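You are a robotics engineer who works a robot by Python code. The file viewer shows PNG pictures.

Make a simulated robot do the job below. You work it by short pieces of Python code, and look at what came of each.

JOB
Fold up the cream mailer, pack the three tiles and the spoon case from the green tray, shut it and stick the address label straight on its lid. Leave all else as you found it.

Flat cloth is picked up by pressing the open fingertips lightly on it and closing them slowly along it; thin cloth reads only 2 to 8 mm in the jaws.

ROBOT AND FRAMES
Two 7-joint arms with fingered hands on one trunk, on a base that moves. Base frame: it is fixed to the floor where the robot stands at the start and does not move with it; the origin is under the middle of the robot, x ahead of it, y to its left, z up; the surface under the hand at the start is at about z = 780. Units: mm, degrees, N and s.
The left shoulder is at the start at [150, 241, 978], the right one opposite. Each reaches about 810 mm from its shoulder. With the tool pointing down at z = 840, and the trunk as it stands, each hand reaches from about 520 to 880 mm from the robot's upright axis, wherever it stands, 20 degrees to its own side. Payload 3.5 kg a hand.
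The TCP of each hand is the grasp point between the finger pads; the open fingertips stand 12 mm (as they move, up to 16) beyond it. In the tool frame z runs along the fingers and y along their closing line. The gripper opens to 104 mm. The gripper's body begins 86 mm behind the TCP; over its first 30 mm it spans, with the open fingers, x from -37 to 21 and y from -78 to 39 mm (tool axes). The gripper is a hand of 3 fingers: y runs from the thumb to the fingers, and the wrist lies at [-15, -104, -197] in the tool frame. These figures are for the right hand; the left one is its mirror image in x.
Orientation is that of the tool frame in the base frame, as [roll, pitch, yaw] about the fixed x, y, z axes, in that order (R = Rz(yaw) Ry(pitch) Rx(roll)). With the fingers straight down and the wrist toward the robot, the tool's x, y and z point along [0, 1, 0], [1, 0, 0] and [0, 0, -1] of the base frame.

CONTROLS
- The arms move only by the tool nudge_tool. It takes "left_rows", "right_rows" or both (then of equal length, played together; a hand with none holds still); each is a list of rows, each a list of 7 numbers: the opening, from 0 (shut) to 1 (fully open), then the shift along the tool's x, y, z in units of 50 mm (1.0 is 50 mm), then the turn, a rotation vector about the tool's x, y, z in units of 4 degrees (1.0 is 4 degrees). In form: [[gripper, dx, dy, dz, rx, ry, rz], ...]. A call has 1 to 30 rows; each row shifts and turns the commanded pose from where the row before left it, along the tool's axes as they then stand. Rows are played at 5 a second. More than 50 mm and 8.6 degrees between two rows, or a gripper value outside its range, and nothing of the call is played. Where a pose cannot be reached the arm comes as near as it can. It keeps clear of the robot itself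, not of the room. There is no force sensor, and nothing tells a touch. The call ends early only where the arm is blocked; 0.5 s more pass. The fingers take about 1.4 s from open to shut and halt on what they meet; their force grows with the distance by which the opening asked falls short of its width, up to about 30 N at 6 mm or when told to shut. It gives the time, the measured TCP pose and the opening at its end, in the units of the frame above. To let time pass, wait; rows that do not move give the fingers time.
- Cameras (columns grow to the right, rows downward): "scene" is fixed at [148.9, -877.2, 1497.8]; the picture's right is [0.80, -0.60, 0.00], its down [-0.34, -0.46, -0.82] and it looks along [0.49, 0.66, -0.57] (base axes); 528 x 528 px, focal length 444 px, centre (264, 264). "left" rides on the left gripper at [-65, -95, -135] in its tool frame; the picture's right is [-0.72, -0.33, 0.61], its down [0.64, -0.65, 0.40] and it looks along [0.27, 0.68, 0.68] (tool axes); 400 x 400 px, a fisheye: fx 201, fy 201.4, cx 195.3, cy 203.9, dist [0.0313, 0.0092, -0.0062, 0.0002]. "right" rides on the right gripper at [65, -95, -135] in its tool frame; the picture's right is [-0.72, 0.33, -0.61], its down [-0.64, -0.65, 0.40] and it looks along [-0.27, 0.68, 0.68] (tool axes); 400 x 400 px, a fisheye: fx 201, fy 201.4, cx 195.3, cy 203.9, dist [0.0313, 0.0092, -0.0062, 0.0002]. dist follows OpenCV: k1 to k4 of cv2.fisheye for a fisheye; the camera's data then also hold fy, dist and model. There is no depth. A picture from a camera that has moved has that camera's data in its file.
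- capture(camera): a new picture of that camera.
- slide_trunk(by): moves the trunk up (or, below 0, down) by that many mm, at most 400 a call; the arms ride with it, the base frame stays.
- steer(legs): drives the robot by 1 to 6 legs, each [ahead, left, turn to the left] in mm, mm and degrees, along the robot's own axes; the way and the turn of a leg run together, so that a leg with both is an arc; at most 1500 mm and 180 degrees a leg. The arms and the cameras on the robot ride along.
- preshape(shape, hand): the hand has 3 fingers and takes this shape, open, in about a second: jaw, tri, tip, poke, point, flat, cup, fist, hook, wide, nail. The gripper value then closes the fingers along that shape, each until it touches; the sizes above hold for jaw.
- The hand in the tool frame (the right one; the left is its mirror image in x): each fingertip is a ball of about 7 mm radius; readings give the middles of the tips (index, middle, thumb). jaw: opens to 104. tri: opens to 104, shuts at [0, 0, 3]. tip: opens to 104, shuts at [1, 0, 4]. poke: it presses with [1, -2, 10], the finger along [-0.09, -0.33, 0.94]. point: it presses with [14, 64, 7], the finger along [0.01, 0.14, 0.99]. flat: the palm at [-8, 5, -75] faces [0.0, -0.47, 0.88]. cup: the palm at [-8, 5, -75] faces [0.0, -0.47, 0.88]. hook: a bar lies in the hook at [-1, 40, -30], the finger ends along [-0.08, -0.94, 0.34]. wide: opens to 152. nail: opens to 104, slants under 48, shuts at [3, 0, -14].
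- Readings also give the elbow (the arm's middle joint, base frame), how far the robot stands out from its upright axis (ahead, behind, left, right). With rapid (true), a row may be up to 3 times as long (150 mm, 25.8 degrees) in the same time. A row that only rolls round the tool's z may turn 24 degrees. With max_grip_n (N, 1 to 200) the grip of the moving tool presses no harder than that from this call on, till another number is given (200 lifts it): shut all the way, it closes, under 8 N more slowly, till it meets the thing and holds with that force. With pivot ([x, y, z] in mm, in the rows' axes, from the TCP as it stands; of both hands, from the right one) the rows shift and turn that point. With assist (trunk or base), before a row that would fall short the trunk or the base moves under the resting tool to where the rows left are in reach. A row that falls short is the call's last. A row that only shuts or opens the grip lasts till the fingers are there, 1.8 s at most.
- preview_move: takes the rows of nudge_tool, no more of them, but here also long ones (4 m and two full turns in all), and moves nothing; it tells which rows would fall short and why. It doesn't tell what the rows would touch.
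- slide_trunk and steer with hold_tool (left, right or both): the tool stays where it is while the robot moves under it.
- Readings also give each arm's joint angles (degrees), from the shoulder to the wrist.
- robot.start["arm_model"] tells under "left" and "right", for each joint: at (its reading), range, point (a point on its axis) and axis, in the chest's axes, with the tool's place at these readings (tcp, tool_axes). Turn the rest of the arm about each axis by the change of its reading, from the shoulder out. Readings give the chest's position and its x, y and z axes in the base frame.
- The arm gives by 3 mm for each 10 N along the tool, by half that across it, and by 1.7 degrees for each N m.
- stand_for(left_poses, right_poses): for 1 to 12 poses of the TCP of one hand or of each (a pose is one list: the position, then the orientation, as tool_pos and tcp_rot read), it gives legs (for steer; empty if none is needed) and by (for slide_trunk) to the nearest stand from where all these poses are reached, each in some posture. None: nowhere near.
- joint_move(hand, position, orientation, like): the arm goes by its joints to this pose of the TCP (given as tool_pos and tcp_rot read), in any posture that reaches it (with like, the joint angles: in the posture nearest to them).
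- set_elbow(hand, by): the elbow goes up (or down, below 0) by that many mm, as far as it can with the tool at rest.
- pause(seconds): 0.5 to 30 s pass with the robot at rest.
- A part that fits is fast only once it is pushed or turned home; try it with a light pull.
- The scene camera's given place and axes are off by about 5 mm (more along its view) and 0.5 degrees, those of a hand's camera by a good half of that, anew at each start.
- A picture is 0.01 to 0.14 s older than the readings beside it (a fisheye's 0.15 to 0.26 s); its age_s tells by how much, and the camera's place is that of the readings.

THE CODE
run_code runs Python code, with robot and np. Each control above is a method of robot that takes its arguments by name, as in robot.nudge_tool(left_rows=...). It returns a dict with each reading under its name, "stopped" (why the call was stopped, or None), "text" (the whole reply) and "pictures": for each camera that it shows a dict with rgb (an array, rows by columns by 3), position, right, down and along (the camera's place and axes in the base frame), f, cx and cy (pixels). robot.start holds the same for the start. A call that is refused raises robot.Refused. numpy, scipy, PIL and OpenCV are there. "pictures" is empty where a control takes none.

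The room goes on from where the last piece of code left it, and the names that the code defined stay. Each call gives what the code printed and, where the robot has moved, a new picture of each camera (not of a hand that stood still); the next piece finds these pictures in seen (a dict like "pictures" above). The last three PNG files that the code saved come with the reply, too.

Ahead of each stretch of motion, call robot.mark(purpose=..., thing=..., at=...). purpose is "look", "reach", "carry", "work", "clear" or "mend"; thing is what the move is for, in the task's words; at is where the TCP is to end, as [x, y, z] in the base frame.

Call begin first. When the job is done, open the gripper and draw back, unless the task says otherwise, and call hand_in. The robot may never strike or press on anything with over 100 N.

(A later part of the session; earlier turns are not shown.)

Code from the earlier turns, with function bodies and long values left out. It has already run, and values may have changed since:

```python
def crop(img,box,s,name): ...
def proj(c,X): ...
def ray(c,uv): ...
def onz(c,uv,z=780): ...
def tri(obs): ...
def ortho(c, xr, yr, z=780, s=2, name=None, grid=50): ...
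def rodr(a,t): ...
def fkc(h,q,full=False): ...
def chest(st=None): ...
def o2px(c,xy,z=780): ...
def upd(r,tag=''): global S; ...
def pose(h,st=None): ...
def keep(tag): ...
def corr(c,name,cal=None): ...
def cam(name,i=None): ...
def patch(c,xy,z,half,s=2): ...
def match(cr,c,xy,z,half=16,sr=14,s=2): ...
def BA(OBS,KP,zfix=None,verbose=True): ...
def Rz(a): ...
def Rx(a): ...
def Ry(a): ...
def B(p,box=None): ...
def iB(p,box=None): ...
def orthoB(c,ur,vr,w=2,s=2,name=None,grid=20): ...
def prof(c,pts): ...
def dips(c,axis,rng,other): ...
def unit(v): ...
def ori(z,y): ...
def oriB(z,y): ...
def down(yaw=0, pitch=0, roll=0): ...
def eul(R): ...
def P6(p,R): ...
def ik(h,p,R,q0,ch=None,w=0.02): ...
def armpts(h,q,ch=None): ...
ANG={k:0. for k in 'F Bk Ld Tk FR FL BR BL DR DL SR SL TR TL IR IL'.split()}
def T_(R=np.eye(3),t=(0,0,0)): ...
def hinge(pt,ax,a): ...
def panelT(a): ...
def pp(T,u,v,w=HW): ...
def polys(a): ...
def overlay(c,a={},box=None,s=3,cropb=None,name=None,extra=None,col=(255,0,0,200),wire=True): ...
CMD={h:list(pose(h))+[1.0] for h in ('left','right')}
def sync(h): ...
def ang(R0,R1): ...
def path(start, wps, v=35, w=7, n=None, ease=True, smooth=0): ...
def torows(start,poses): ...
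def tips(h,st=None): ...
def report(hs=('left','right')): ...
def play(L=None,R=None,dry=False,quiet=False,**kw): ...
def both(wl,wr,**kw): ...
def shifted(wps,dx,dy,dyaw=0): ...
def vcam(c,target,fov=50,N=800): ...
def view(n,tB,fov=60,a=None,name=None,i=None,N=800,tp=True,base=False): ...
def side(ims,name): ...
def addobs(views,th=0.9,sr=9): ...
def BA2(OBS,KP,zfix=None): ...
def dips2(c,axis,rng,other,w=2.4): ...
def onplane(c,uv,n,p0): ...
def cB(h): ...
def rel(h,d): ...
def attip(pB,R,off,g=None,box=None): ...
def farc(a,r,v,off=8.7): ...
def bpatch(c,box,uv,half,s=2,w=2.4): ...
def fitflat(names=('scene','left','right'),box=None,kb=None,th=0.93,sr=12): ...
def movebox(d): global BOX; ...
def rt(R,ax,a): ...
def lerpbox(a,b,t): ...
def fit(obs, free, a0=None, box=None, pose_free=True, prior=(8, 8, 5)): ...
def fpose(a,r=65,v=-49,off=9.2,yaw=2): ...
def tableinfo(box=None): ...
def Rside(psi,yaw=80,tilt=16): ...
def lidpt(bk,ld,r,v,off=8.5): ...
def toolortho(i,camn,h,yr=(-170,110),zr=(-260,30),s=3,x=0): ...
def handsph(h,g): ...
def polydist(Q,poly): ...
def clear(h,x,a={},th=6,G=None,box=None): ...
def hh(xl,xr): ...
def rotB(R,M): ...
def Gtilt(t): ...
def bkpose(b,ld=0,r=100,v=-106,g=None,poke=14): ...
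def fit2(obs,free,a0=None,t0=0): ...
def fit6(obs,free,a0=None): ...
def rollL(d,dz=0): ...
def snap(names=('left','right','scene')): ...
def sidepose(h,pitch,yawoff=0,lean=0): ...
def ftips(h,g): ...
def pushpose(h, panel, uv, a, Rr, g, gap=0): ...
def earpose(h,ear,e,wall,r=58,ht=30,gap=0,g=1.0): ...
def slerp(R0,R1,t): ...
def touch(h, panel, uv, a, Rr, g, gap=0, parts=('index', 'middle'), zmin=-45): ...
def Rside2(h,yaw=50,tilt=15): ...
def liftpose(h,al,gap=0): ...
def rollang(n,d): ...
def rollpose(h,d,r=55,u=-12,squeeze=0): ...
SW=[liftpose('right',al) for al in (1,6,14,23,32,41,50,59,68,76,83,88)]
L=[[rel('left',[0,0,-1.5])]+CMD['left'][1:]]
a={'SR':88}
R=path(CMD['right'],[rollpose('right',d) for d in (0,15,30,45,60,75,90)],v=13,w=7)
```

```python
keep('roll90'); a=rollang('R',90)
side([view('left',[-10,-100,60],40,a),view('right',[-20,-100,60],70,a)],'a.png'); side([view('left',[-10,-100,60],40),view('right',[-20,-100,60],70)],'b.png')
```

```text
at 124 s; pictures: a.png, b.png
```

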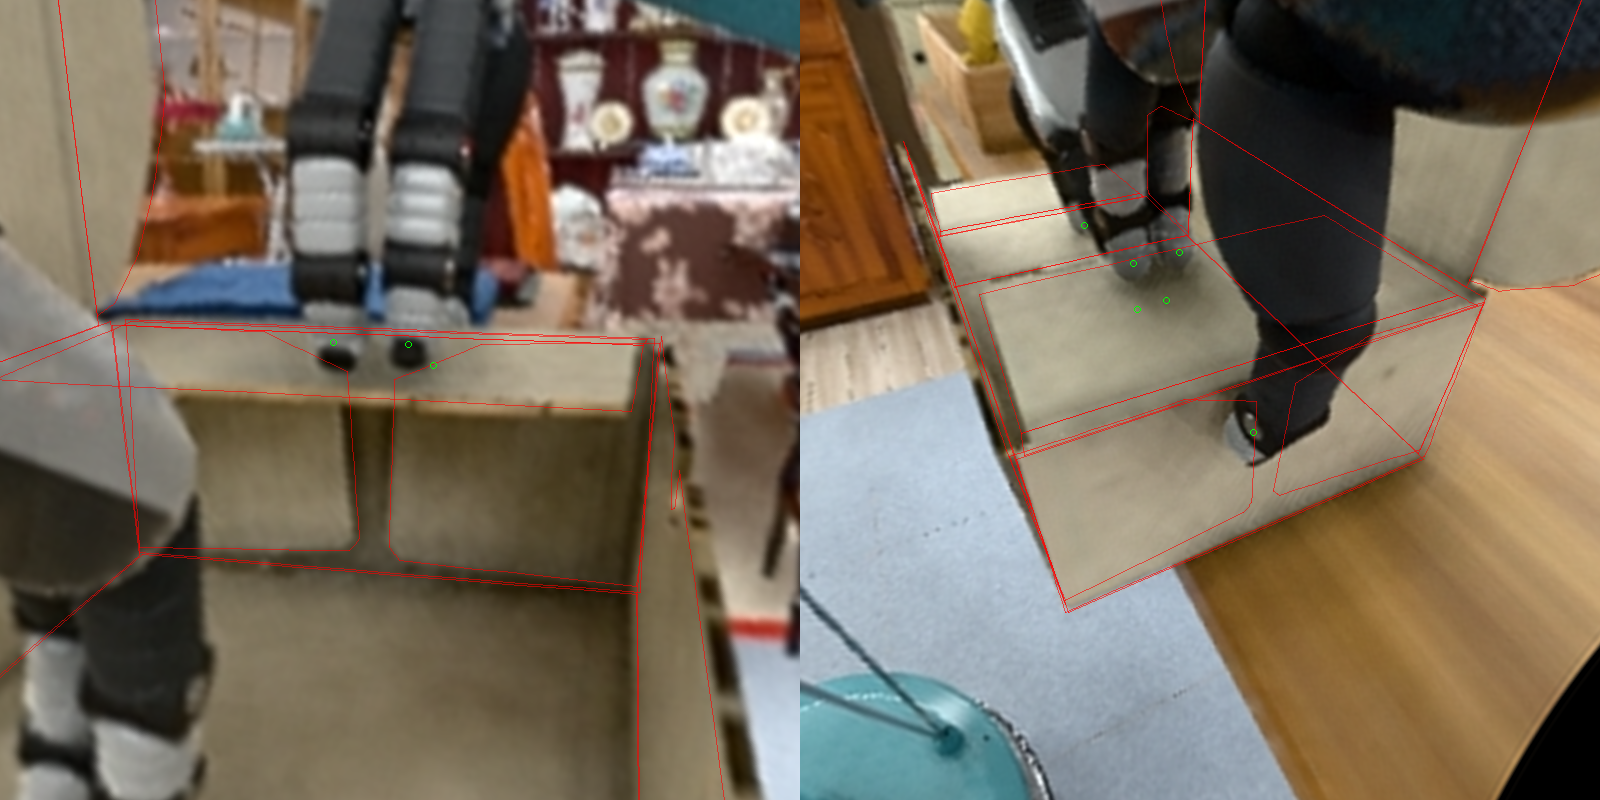

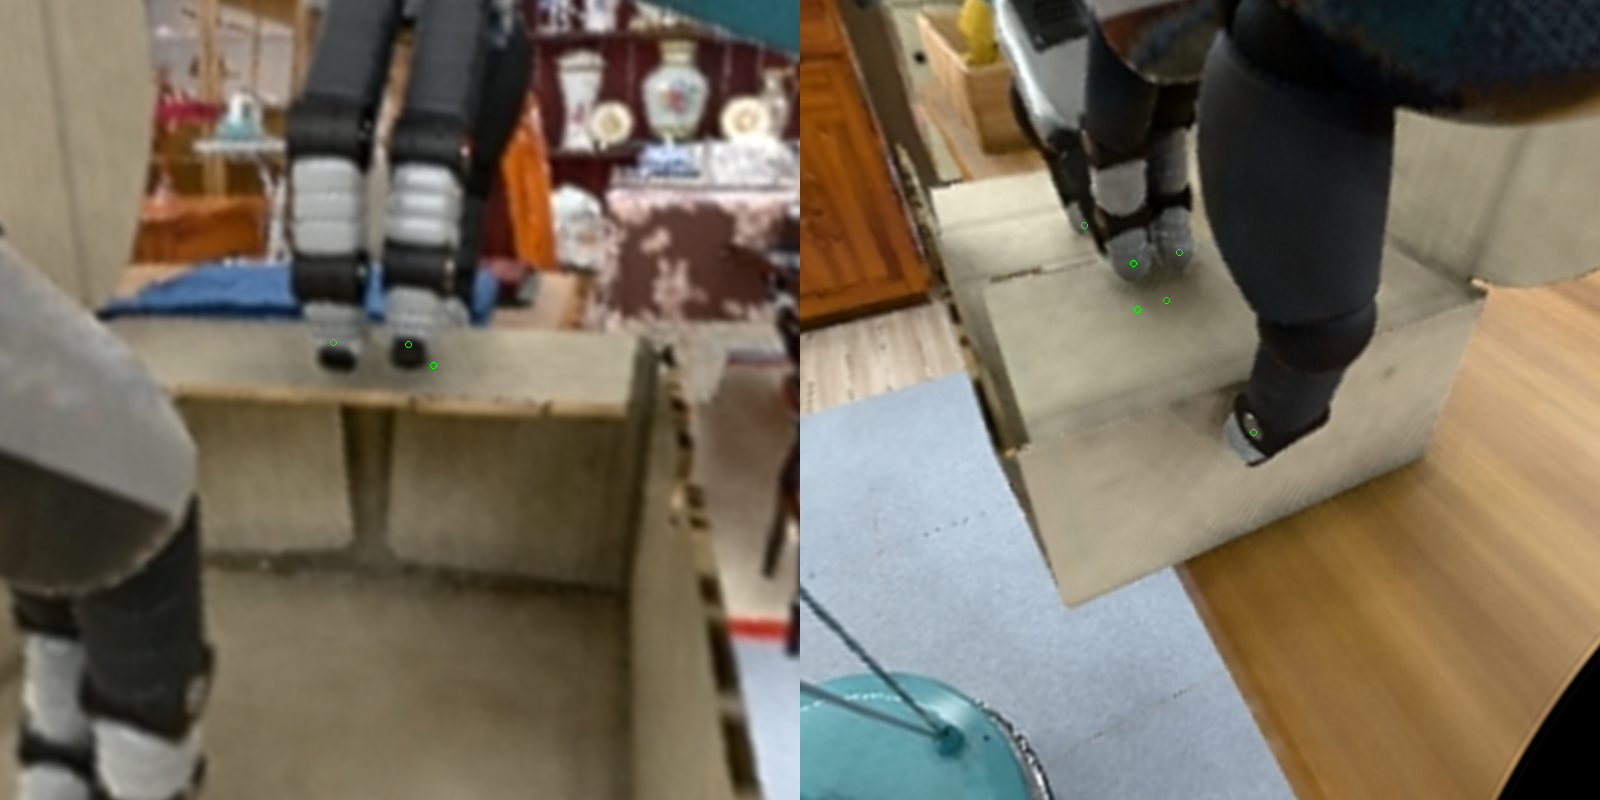

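```python
def qg(h,P_):
    g=CMD[h][2]; out=[]
    for x in P_:
        if abs(x[2]-g)>=0.031: g=x[2]
        out.append([x[0],x[1],g])
    return out
R=qg('right',[rollpose('right',d) for d in (96,106,117,128,138,147,154)])
print([round(x[2],2) for x in R])
robot.mark(purpose='work',thing='cream mailer right side wall',at=list(R[-1][0]))
play(None,R); snap(('left',)); report(('left',))
```

```text
[0.58, 0.58, 0.54, 0.5, 0.44, 0.38, 0.33]
["right joints allow a turn about the tool's z of: [100.0, -180.0]"]
right B [ -13.9 -101.5   33.4] err [ 0.7 -0.6  1.2] rot [-0.  -0.1 -0.1] w 29.2 q [20, 33, -31, 108, 67, -75, -53]
   tips tool [[5.2, 19.8, 3.6], [-11.1, 20.6, 2.9], [-0.1, -19.3, 1.4]] B [[-19.1, -81.5, 30.8], [-2.8, -80.8, 31.6], [-13.8, -120.7, 31.0]]
left B [14.4 93.4 10. ] err [ 0.9 -1.4  5. ] rot [-0.5 -0.5 -0.1] w 90.2 q [52, 38, -78, 100, 70, -45, -41]
   tips tool [[-5.9, 58.8, 2.4], [10.8, 59.7, 3.4], [-1.2, -54.6, 1.5]] B [[8.8, 34.6, 7.4], [25.5, 33.7, 8.8], [13.5, 148.0, 7.8]]
at 127 s; pictures: scene, right
```

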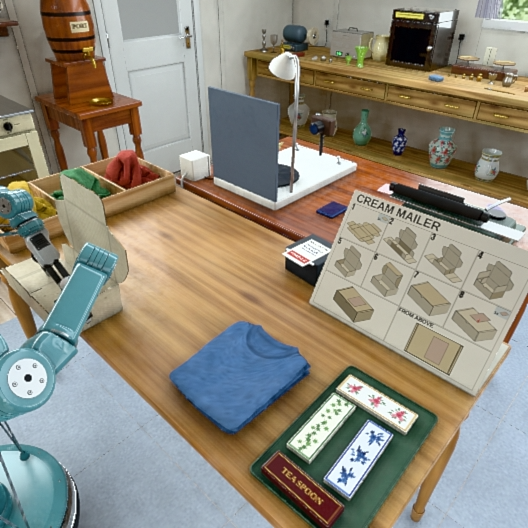

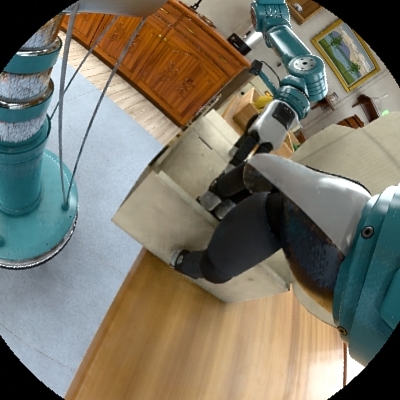

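```python
keep('roll154'); a=rollang('R',154)
side([view('left',[-10,-100,40],35,a),view('right',[-30,-110,60],60,a)],'a.png'); side([view('left',[-10,-100,40],35),view('right',[-30,-110,60],60)],'b.png')
```

```text
at 127 s; pictures: a.png, b.png
```

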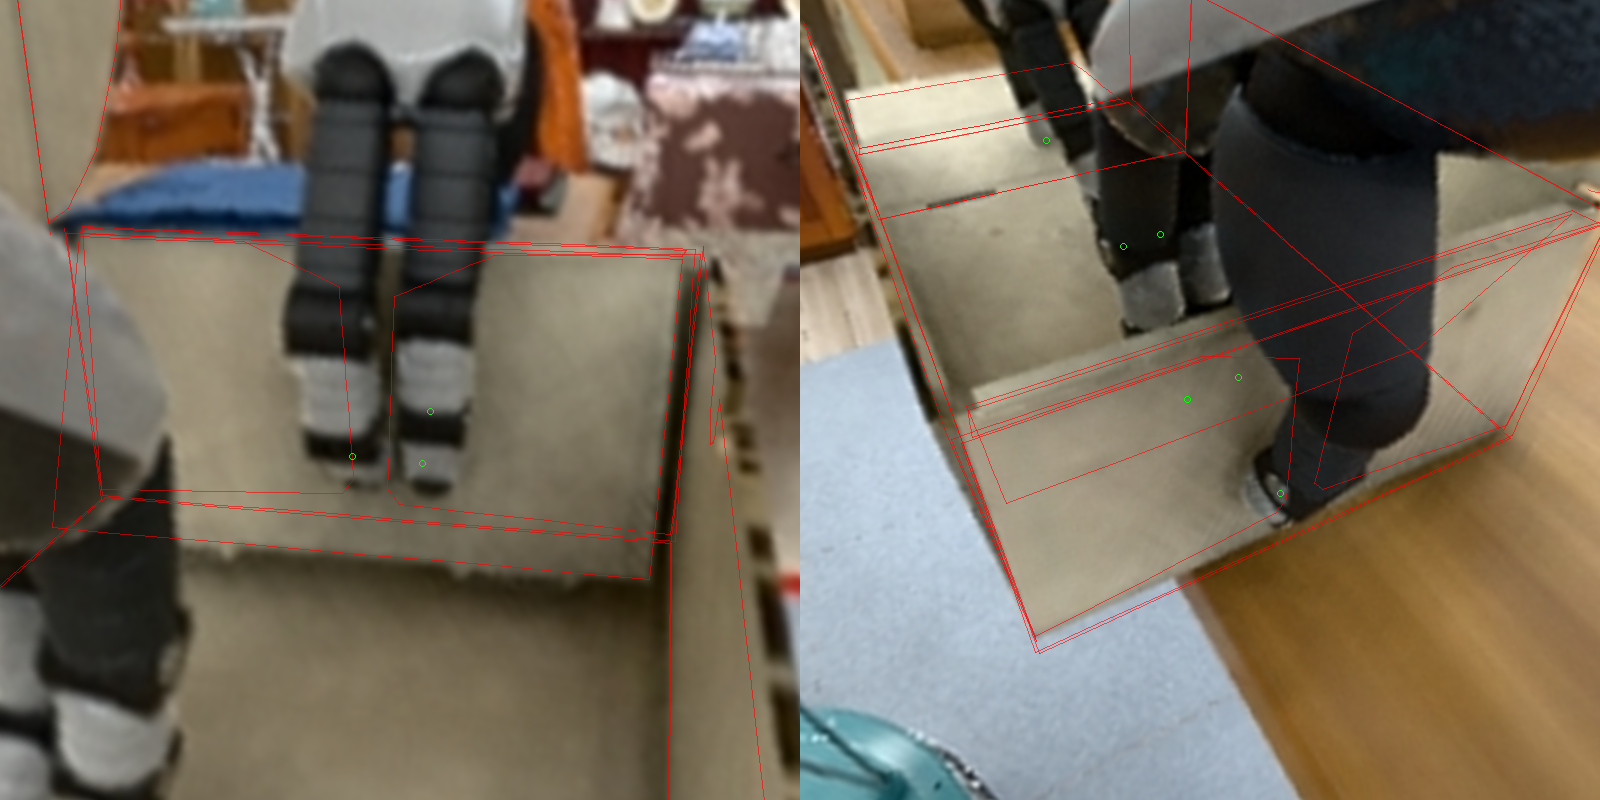

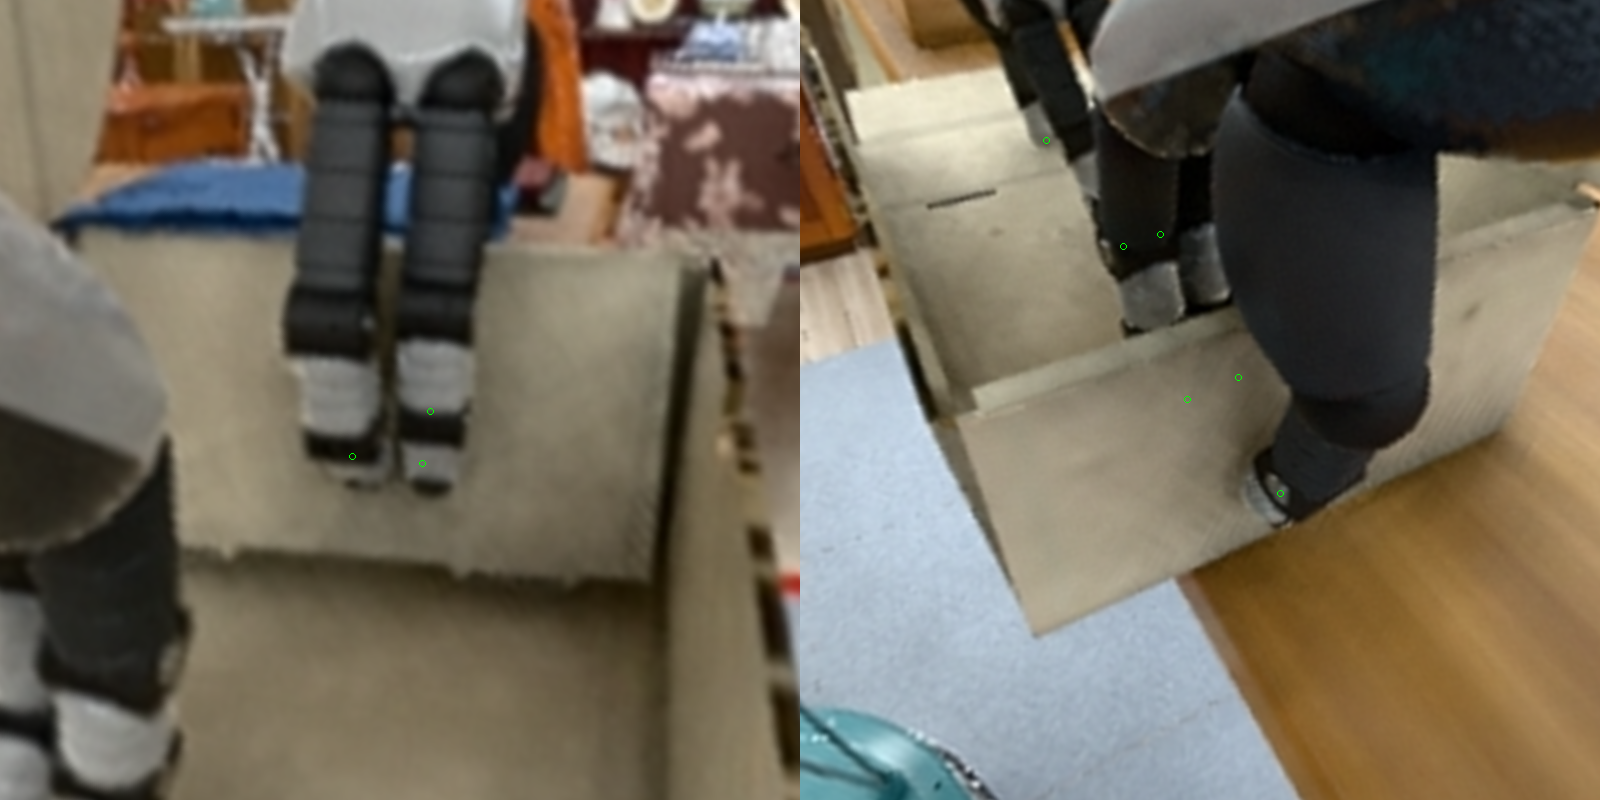

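```python
movebox([0,2,0])
R=qg('right',[rollpose('right',d,r=57) for d in (160,167,174,180)])
R.append([R[-1][0],R[-1][1],0.03]); R.append(R[-1])
print([round(x[2],2) for x in R])
robot.mark(purpose='work',thing='cream mailer right side wall',at=list(R[-1][0]))
play(None,R); snap(('left',)); report(('left',))
```

```text
{'o': array([272.13346676, 100.33539184, 781.7       ]), 'yaw': np.float64(9.76995354142019)}
[0.29, 0.22, 0.16, 0.1, 0.03, 0.03]
["right joints allow a turn about the tool's z of: [100.0, -180.0]"]
right B [ -13.4 -110.2   27.5] err [0.7 2.5 5.3] rot [ 0.4 -0.2 -0.3] w 22.6 q [20, 34, -32, 108, 65, -76, -52]
   tips tool [[6.2, 14.9, 2.4], [-11.4, 16.3, 1.1], [0.5, -11.4, 1.0]] B [[-19.5, -95.2, 25.2], [-1.9, -93.9, 26.6], [-14.0, -121.5, 26.4]]
left B [14.4 91.7  9.9] err [ 0.9 -1.1  4.9] rot [-0.2 -0.5 -0.1] w 89.7 q [52, 37, -78, 100, 70, -46, -41]
   tips tool [[-5.9, 58.8, 2.4], [10.8, 59.7, 3.4], [-1.2, -54.6, 1.5]] B [[8.8, 32.9, 7.0], [25.5, 32.0, 8.4], [13.6, 146.3, 8.0]]
at 128 s; pictures: scene, right
```

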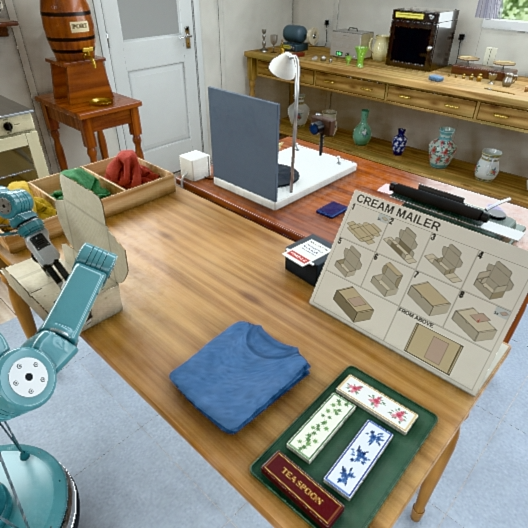

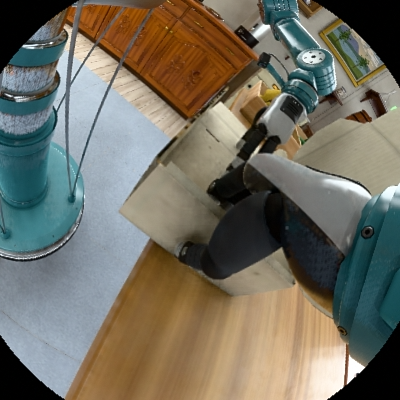

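```python
keep('roll180'); a=rollang('R',180)
side([view('left',[-10,-100,40],35,a),view('right',[-30,-110,60],60,a)],'a.png'); side([view('left',[-10,-105,30],30),view('right',[-40,-110,60],50)],'b.png')
```

```text
at 128 s; pictures: a.png, b.png
```

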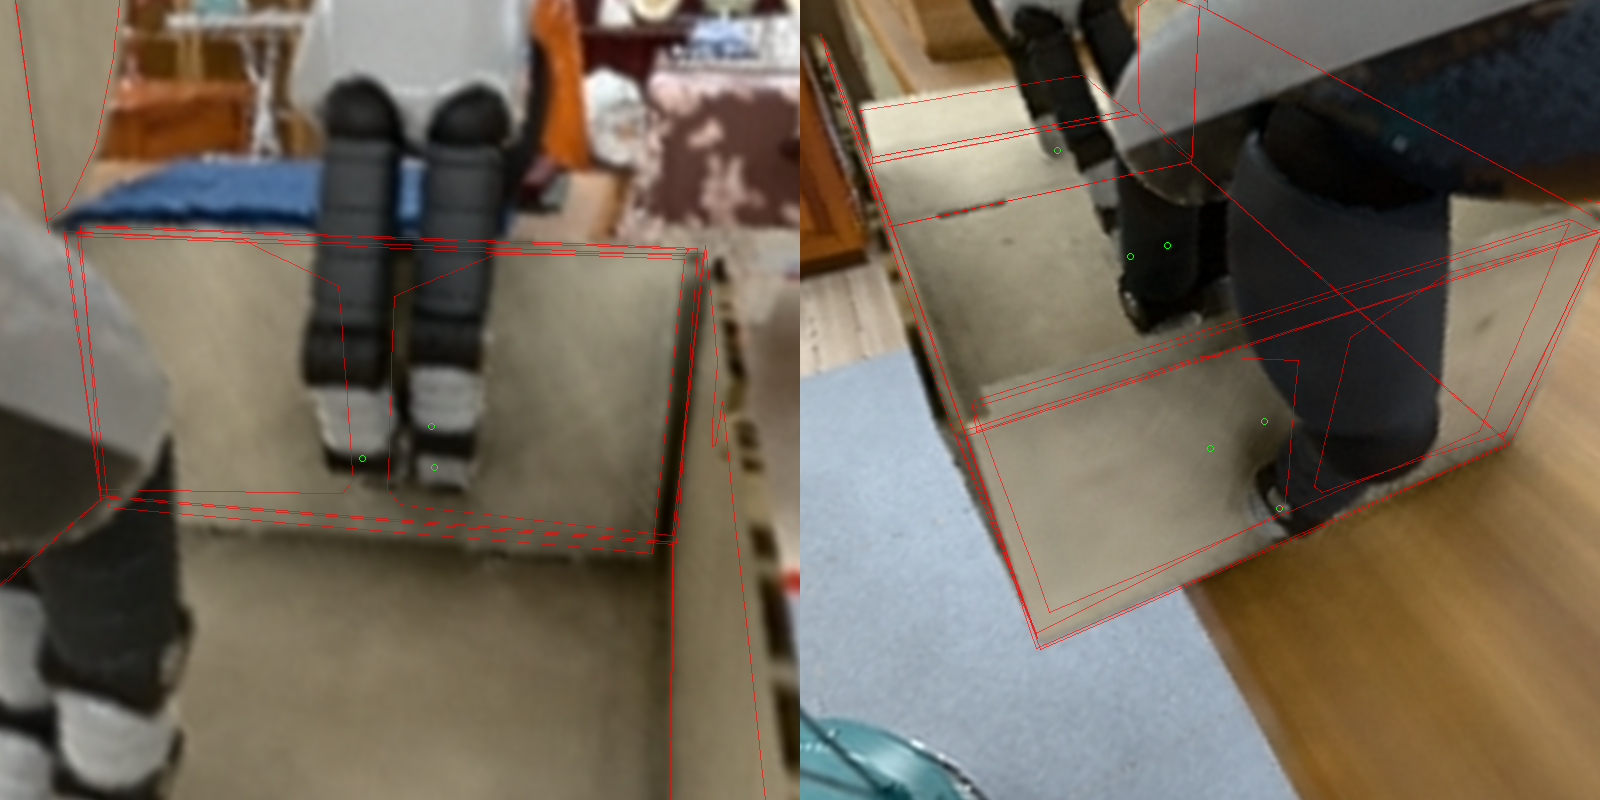

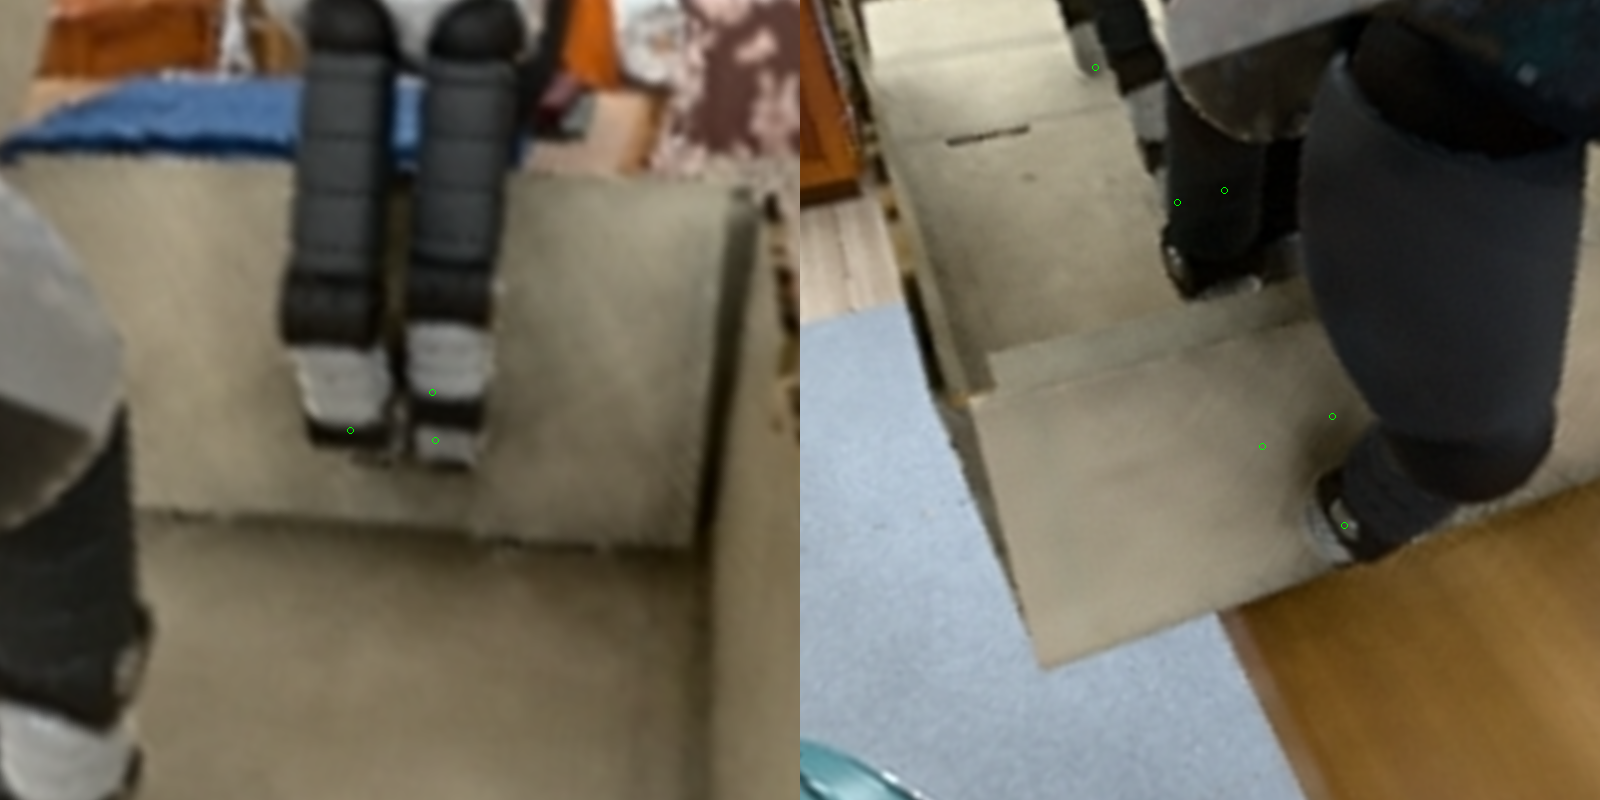

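```python
R=[[rel('right',[0,1.5,3]),CMD['right'][1],0.0],[rel('right',[0,2,6.5]),CMD['right'][1],0.0],[rel('right',[0,2,6.5]),CMD['right'][1],0.0]]
play(None,R); snap(('left',))
```

```text
["right joints allow a turn about the tool's z of: [100.0, -180.0]"]
right B [ -15.2 -112.2   28.3] err [-0.4 -1.8 -0.4] rot [-0.3 -0.1 -0.4] w 13.5 q [20, 34, -32, 108, 65, -76, -51]
   tips tool [[10.1, 9.5, 2.3], [-10.7, 9.7, 1.0], [1.8, -7.9, 1.5]] B [[-25.2, -102.6, 25.9], [-4.4, -102.6, 27.3], [-17.0, -120.1, 26.8]]
at 132 s; pictures: scene, right
```

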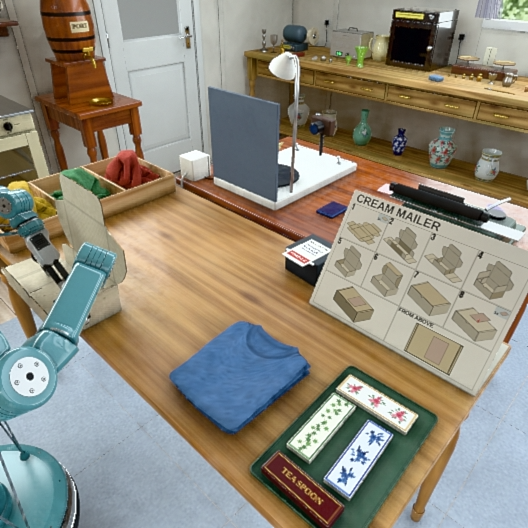

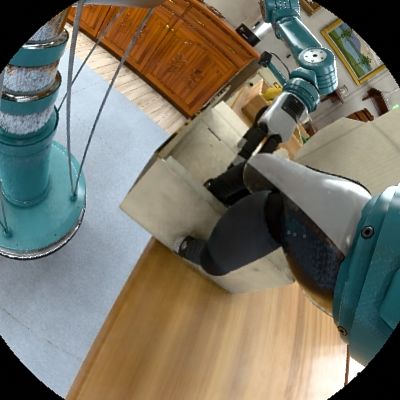

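```python
keep('roll180b')
side([view('left',[-10,-105,30],30),view('right',[-40,-110,60],50)],'b.png')
side([view('left',[-35,-105,5],12,i=-2),view('left',[-35,-105,5],12)],'a.png')
```

```text
at 132 s; pictures: b.png, a.png
```

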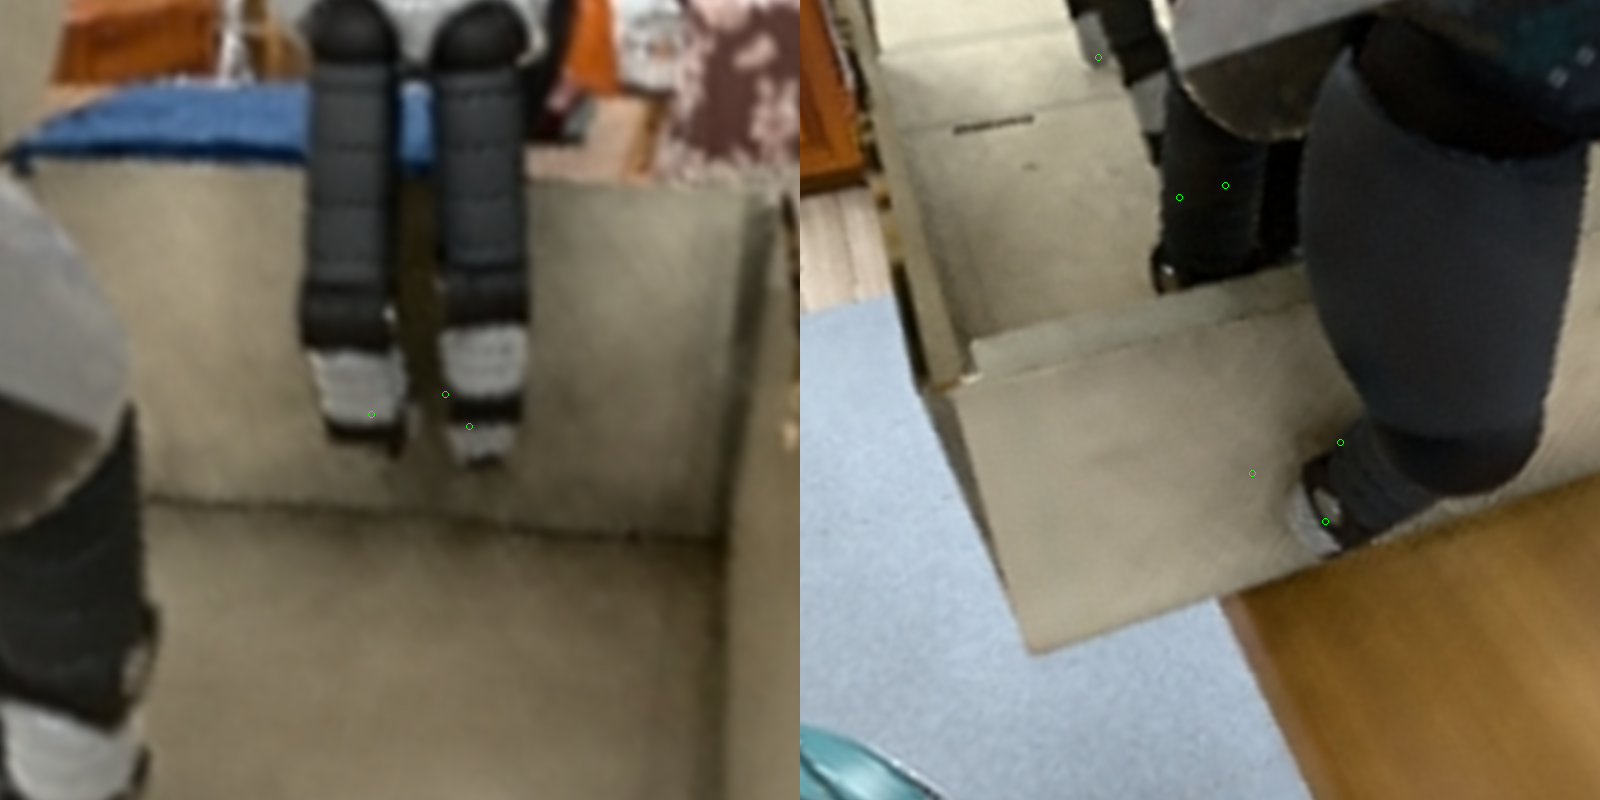

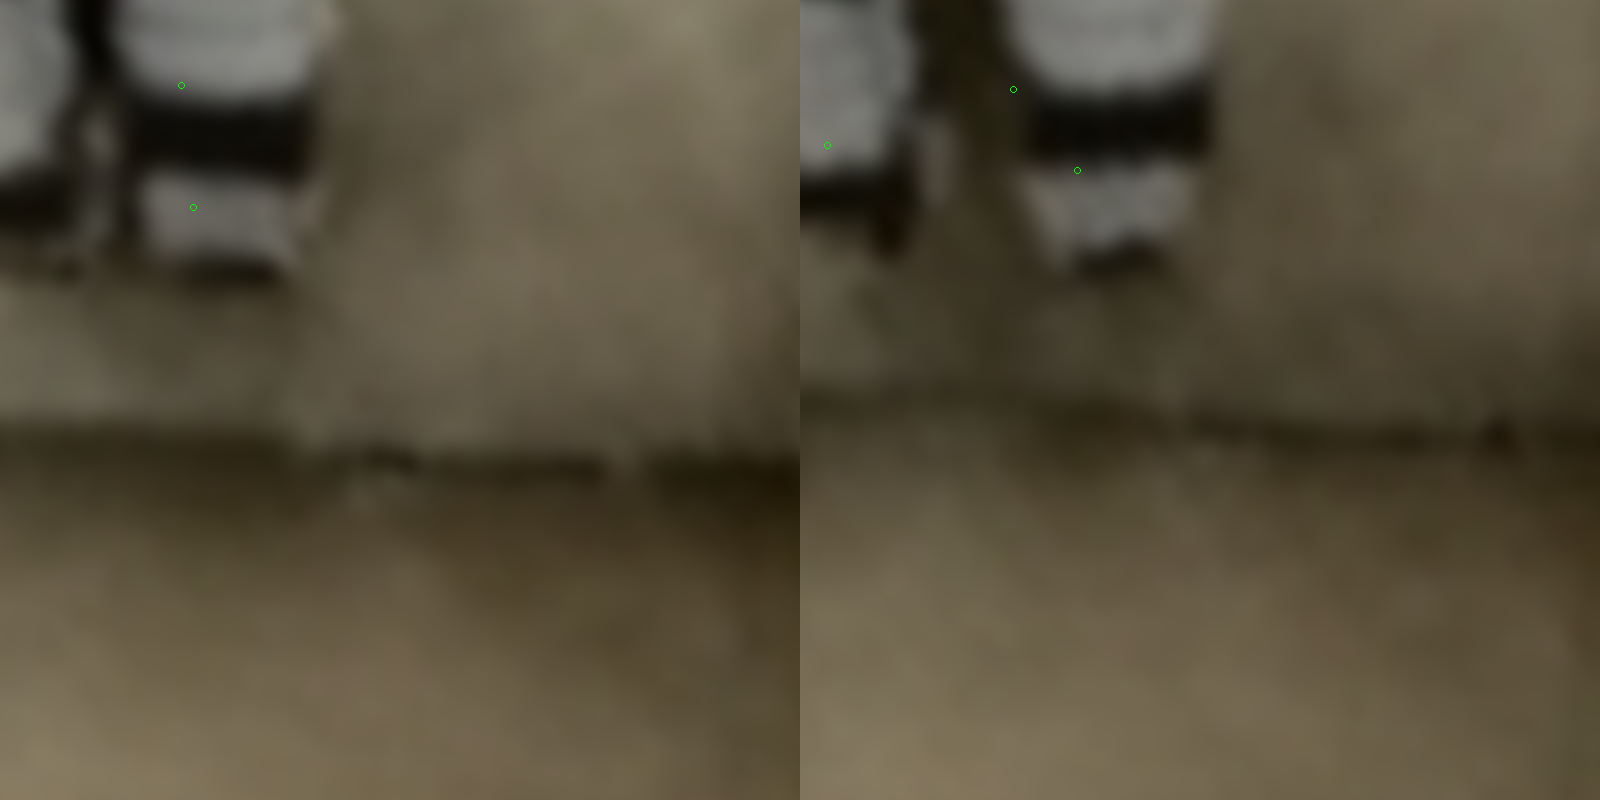

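```python
robot.mark(purpose='clear',thing='cream mailer right side wall',at=list(rel('right',[0,0,3])))
R=[[rel('right',[0,0,0]),CMD['right'][1],0.2],[rel('right',[0,0,3]),CMD['right'][1],0.36],[rel('right',[0,0,4]),CMD['right'][1],0.36]]
play(None,R); snap(('left',))
```

```text
["right joints allow a turn about the tool's z of: [100.0, -180.0]"]
right B [ -15.5 -110.    33.4] err [-1.1  0.3  0.7] rot [-0.1 -0.  -0.1] w 36.7 q [21, 34, -32, 109, 65, -77, -50]
   tips tool [[5.5, 25.7, 4.1], [-11.0, 26.3, 4.0], [1.0, -26.9, 3.1]] B [[-21.0, -84.3, 29.3], [-4.5, -83.7, 29.4], [-16.6, -136.9, 30.3]]
at 134 s; pictures: scene, right
```

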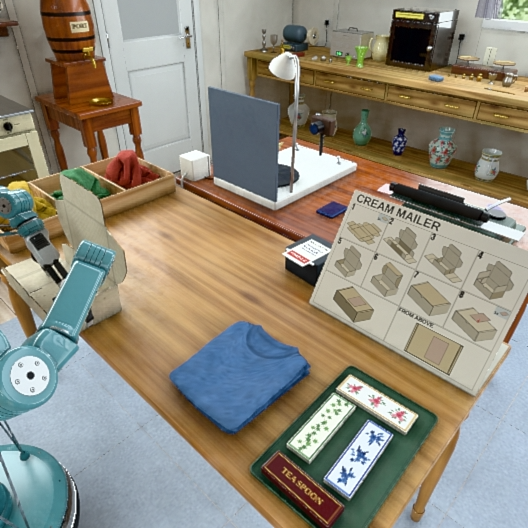

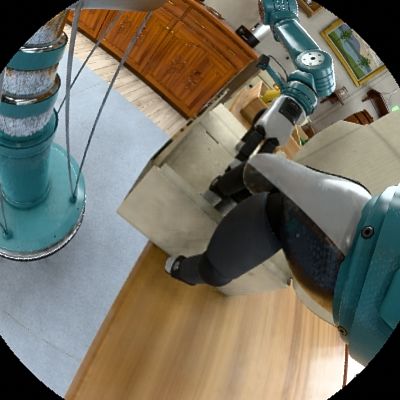

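```python
keep('roll rel')
side([view('left',[-10,-105,30],30),view('right',[-40,-110,60],50)],'b.png')
side([view('left',[-10,-100,40],35,rollang('R',180)),view('right',[-30,-110,60],60,rollang('R',180))],'a.png')
```

```text
at 134 s; pictures: b.png, a.png
```

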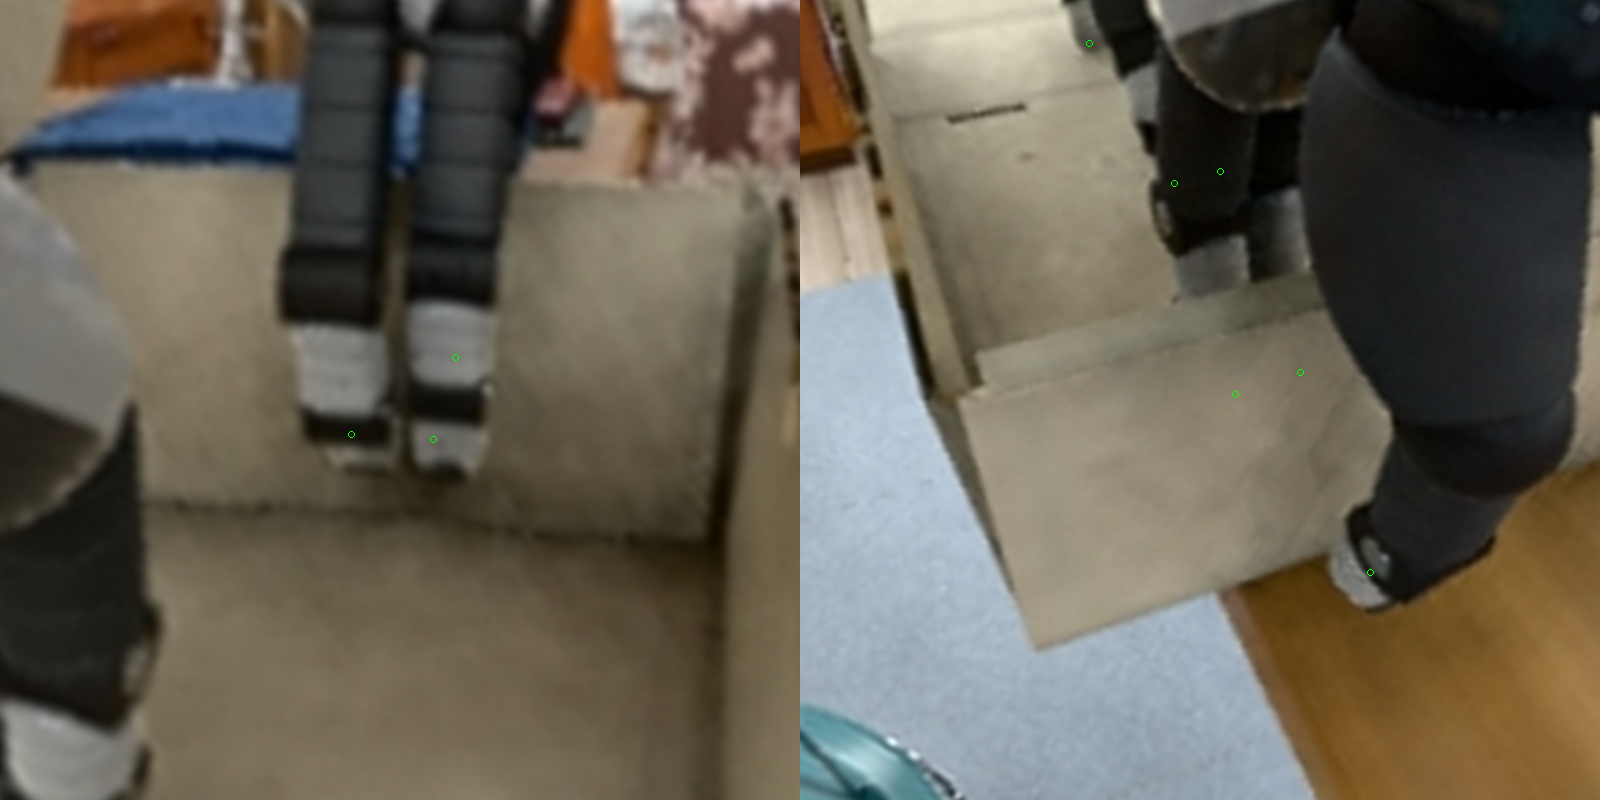

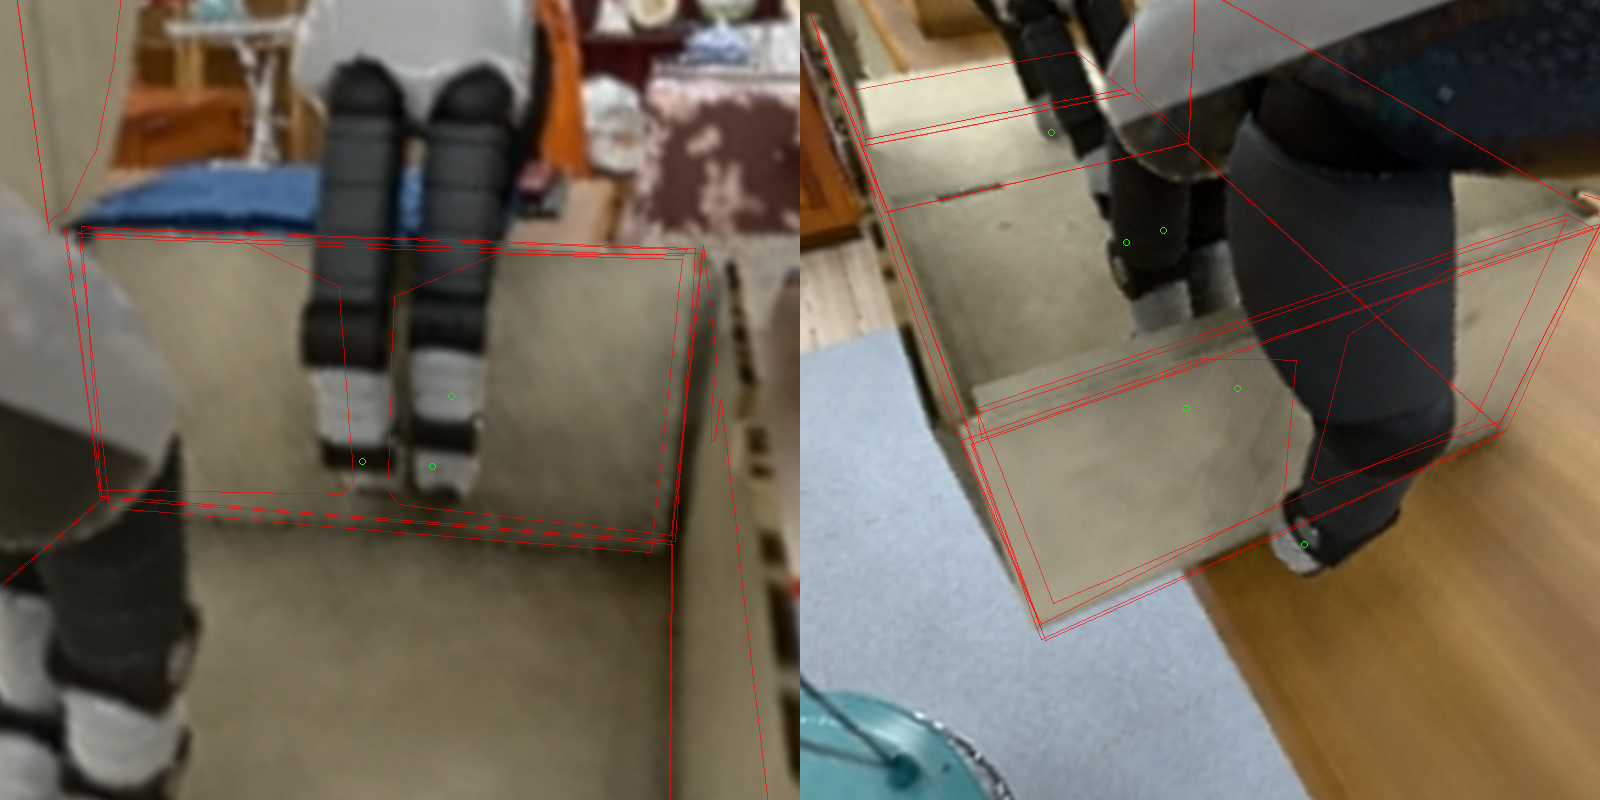

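```python
ANG.update(rollang('R',180)); ANG.update(FR=90,BR=90,F=85,Bk=86); movebox([0,0.7,0])
RRh=sidepose('right',1.5,0,6); gR=0.53; TR=np.array([0,-(7+52*gR),3])
R=path(CMD['right'],[(rel('right',[0,0,55]),),attip([10,-82,92],RRh,TR,gR),attip([10,-83,25],RRh,TR,gR)],v=26,smooth=1); R+=path(R[-1],[attip([10,-83,4.0],RRh,TR,gR)],n=3)
x0=earpose('left','BL',0,86,gap=10)
L=path(CMD['left'],[(rel('left',[0,5,22]),None,0.85),(B([25,215,34]),sidepose('left',3,0,0),0.7),(B([50,247,33]),),(B([103,247,31]),x0[1],0.7),x0],v=26,smooth=1)
print([clear('right',x,th=3) for x in R]); print([clear('left',x,th=5) for x in L[1:]]); print(hh(earpose('left','BL',136,88),R[-1]),hh(rollpose('left',120),R[-1]))
n=max(len(L),len(R)); print([hh(L[min(i,len(L)-1)],R[min(i,len(R)-1)]) for i in range(n)])
r=play(L+[earpose('left','BL',e,88) for e in (45,90,136)],R,dry=True)
if r['text'].startswith('every row'):
    robot.mark(purpose='reach',thing='cream mailer back left ear',at=list(L[-1][0])); play(qg('left',L),qg('right',R))
```

```text
{'o': array([272.01468186, 101.02523975, 781.7       ]), 'yaw': np.float64(9.76995354142019)}
['', '', '', 'TR:thumb[z3]3', '', '', '', '', '', '', 'floor:index[z4]2 floor:thumb[z3]1', 'floor:index[z4]-5 floor:middle[z4]-4 floor:thumb[z3]-6 table[thumb]-2']
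['', '', '', '', '', '', '', 'BL:middle[z-28]-1', '', '', '', '']
middle-middle 55 middle-middle 35
['middle-middle 84', 'middle-middle 100', 'middle-middle 118', 'middle-middle 127', 'middle-middle 130', 'middle-middle 137', 'middle-middle 151', 'middle-middle 167', 'middle-middle 180', 'middle-middle 188', 'index-middle 187', 'index-middle 177', 'index-middle 170']
preview 16 rows: every row is in reach
left fingertips at the last pose, as now bent (base frame): [[273.0, 182.0, 815.0], [290.0, 183.0, 814.0], [260.0, 294.0, 801.0]]
right fingertips at the last pose, as now bent (base frame): [[279.0, 79.0, 785.0], [295.0, 83.0, 787.0], [294.0, 29.0, 786.0]]
["left joints allow a turn about the tool's z of: [30.0, -220.0]", "right joints allow a turn about the tool's z of: [70.0, -180.0]"]
left B [105.1 232.4  28.4] err [ 1.8  2.  -1.2] rot [-0.1 -0.1  0. ] w 97.8 q [62, 34, -69, 57, 108, -72, -81]
   tips tool [[-5.4, 57.4, 2.2], [10.8, 59.7, 3.4], [0.4, -58.7, 2.4]] B [[99.9, 175.0, 29.9], [115.9, 172.6, 26.9], [104.8, 290.9, 22.8]]
right B [ 11.7 -46.1  13.2] err [1.7 2.8 5.3] rot [-0.4 -0.3  0.1] w 55.2 q [24, 26, -40, 103, 56, -70, -50]
   tips tool [[5.6, 34.7, 3.9], [-11.5, 34.5, 3.7], [-1.1, -35.7, 2.7]] B [[6.4, -11.3, 9.4], [23.4, -11.5, 11.4], [13.3, -81.7, 10.0]]
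at 139 s; pictures: scene, right, left
```

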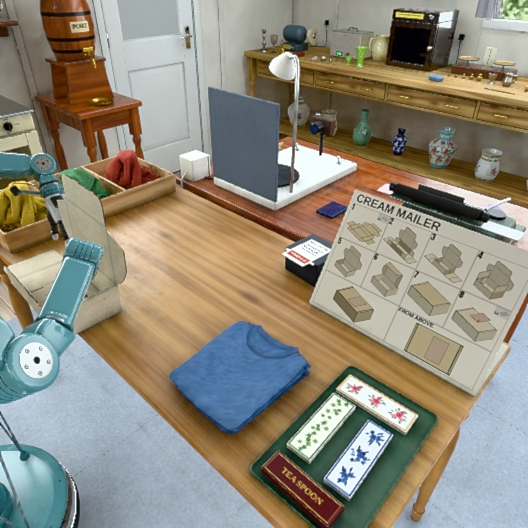

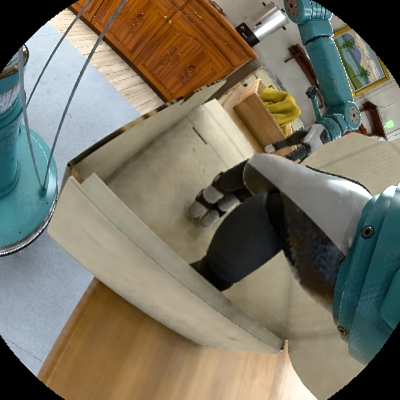

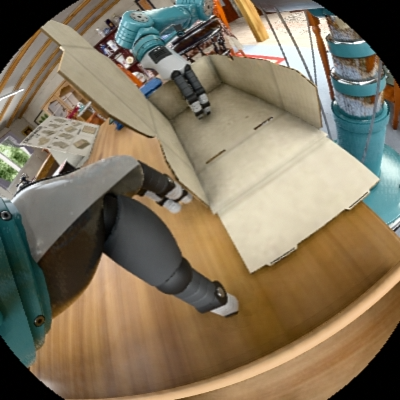

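```python
keep('swap')
side([view('right',[0,100,40],60,{}),view('left',[20,110,40],100,{})],'a.png'); view('scene',[0,0,80],24,{},'b.png')
```

```text
at 139 s; pictures: a.png, b.png
```

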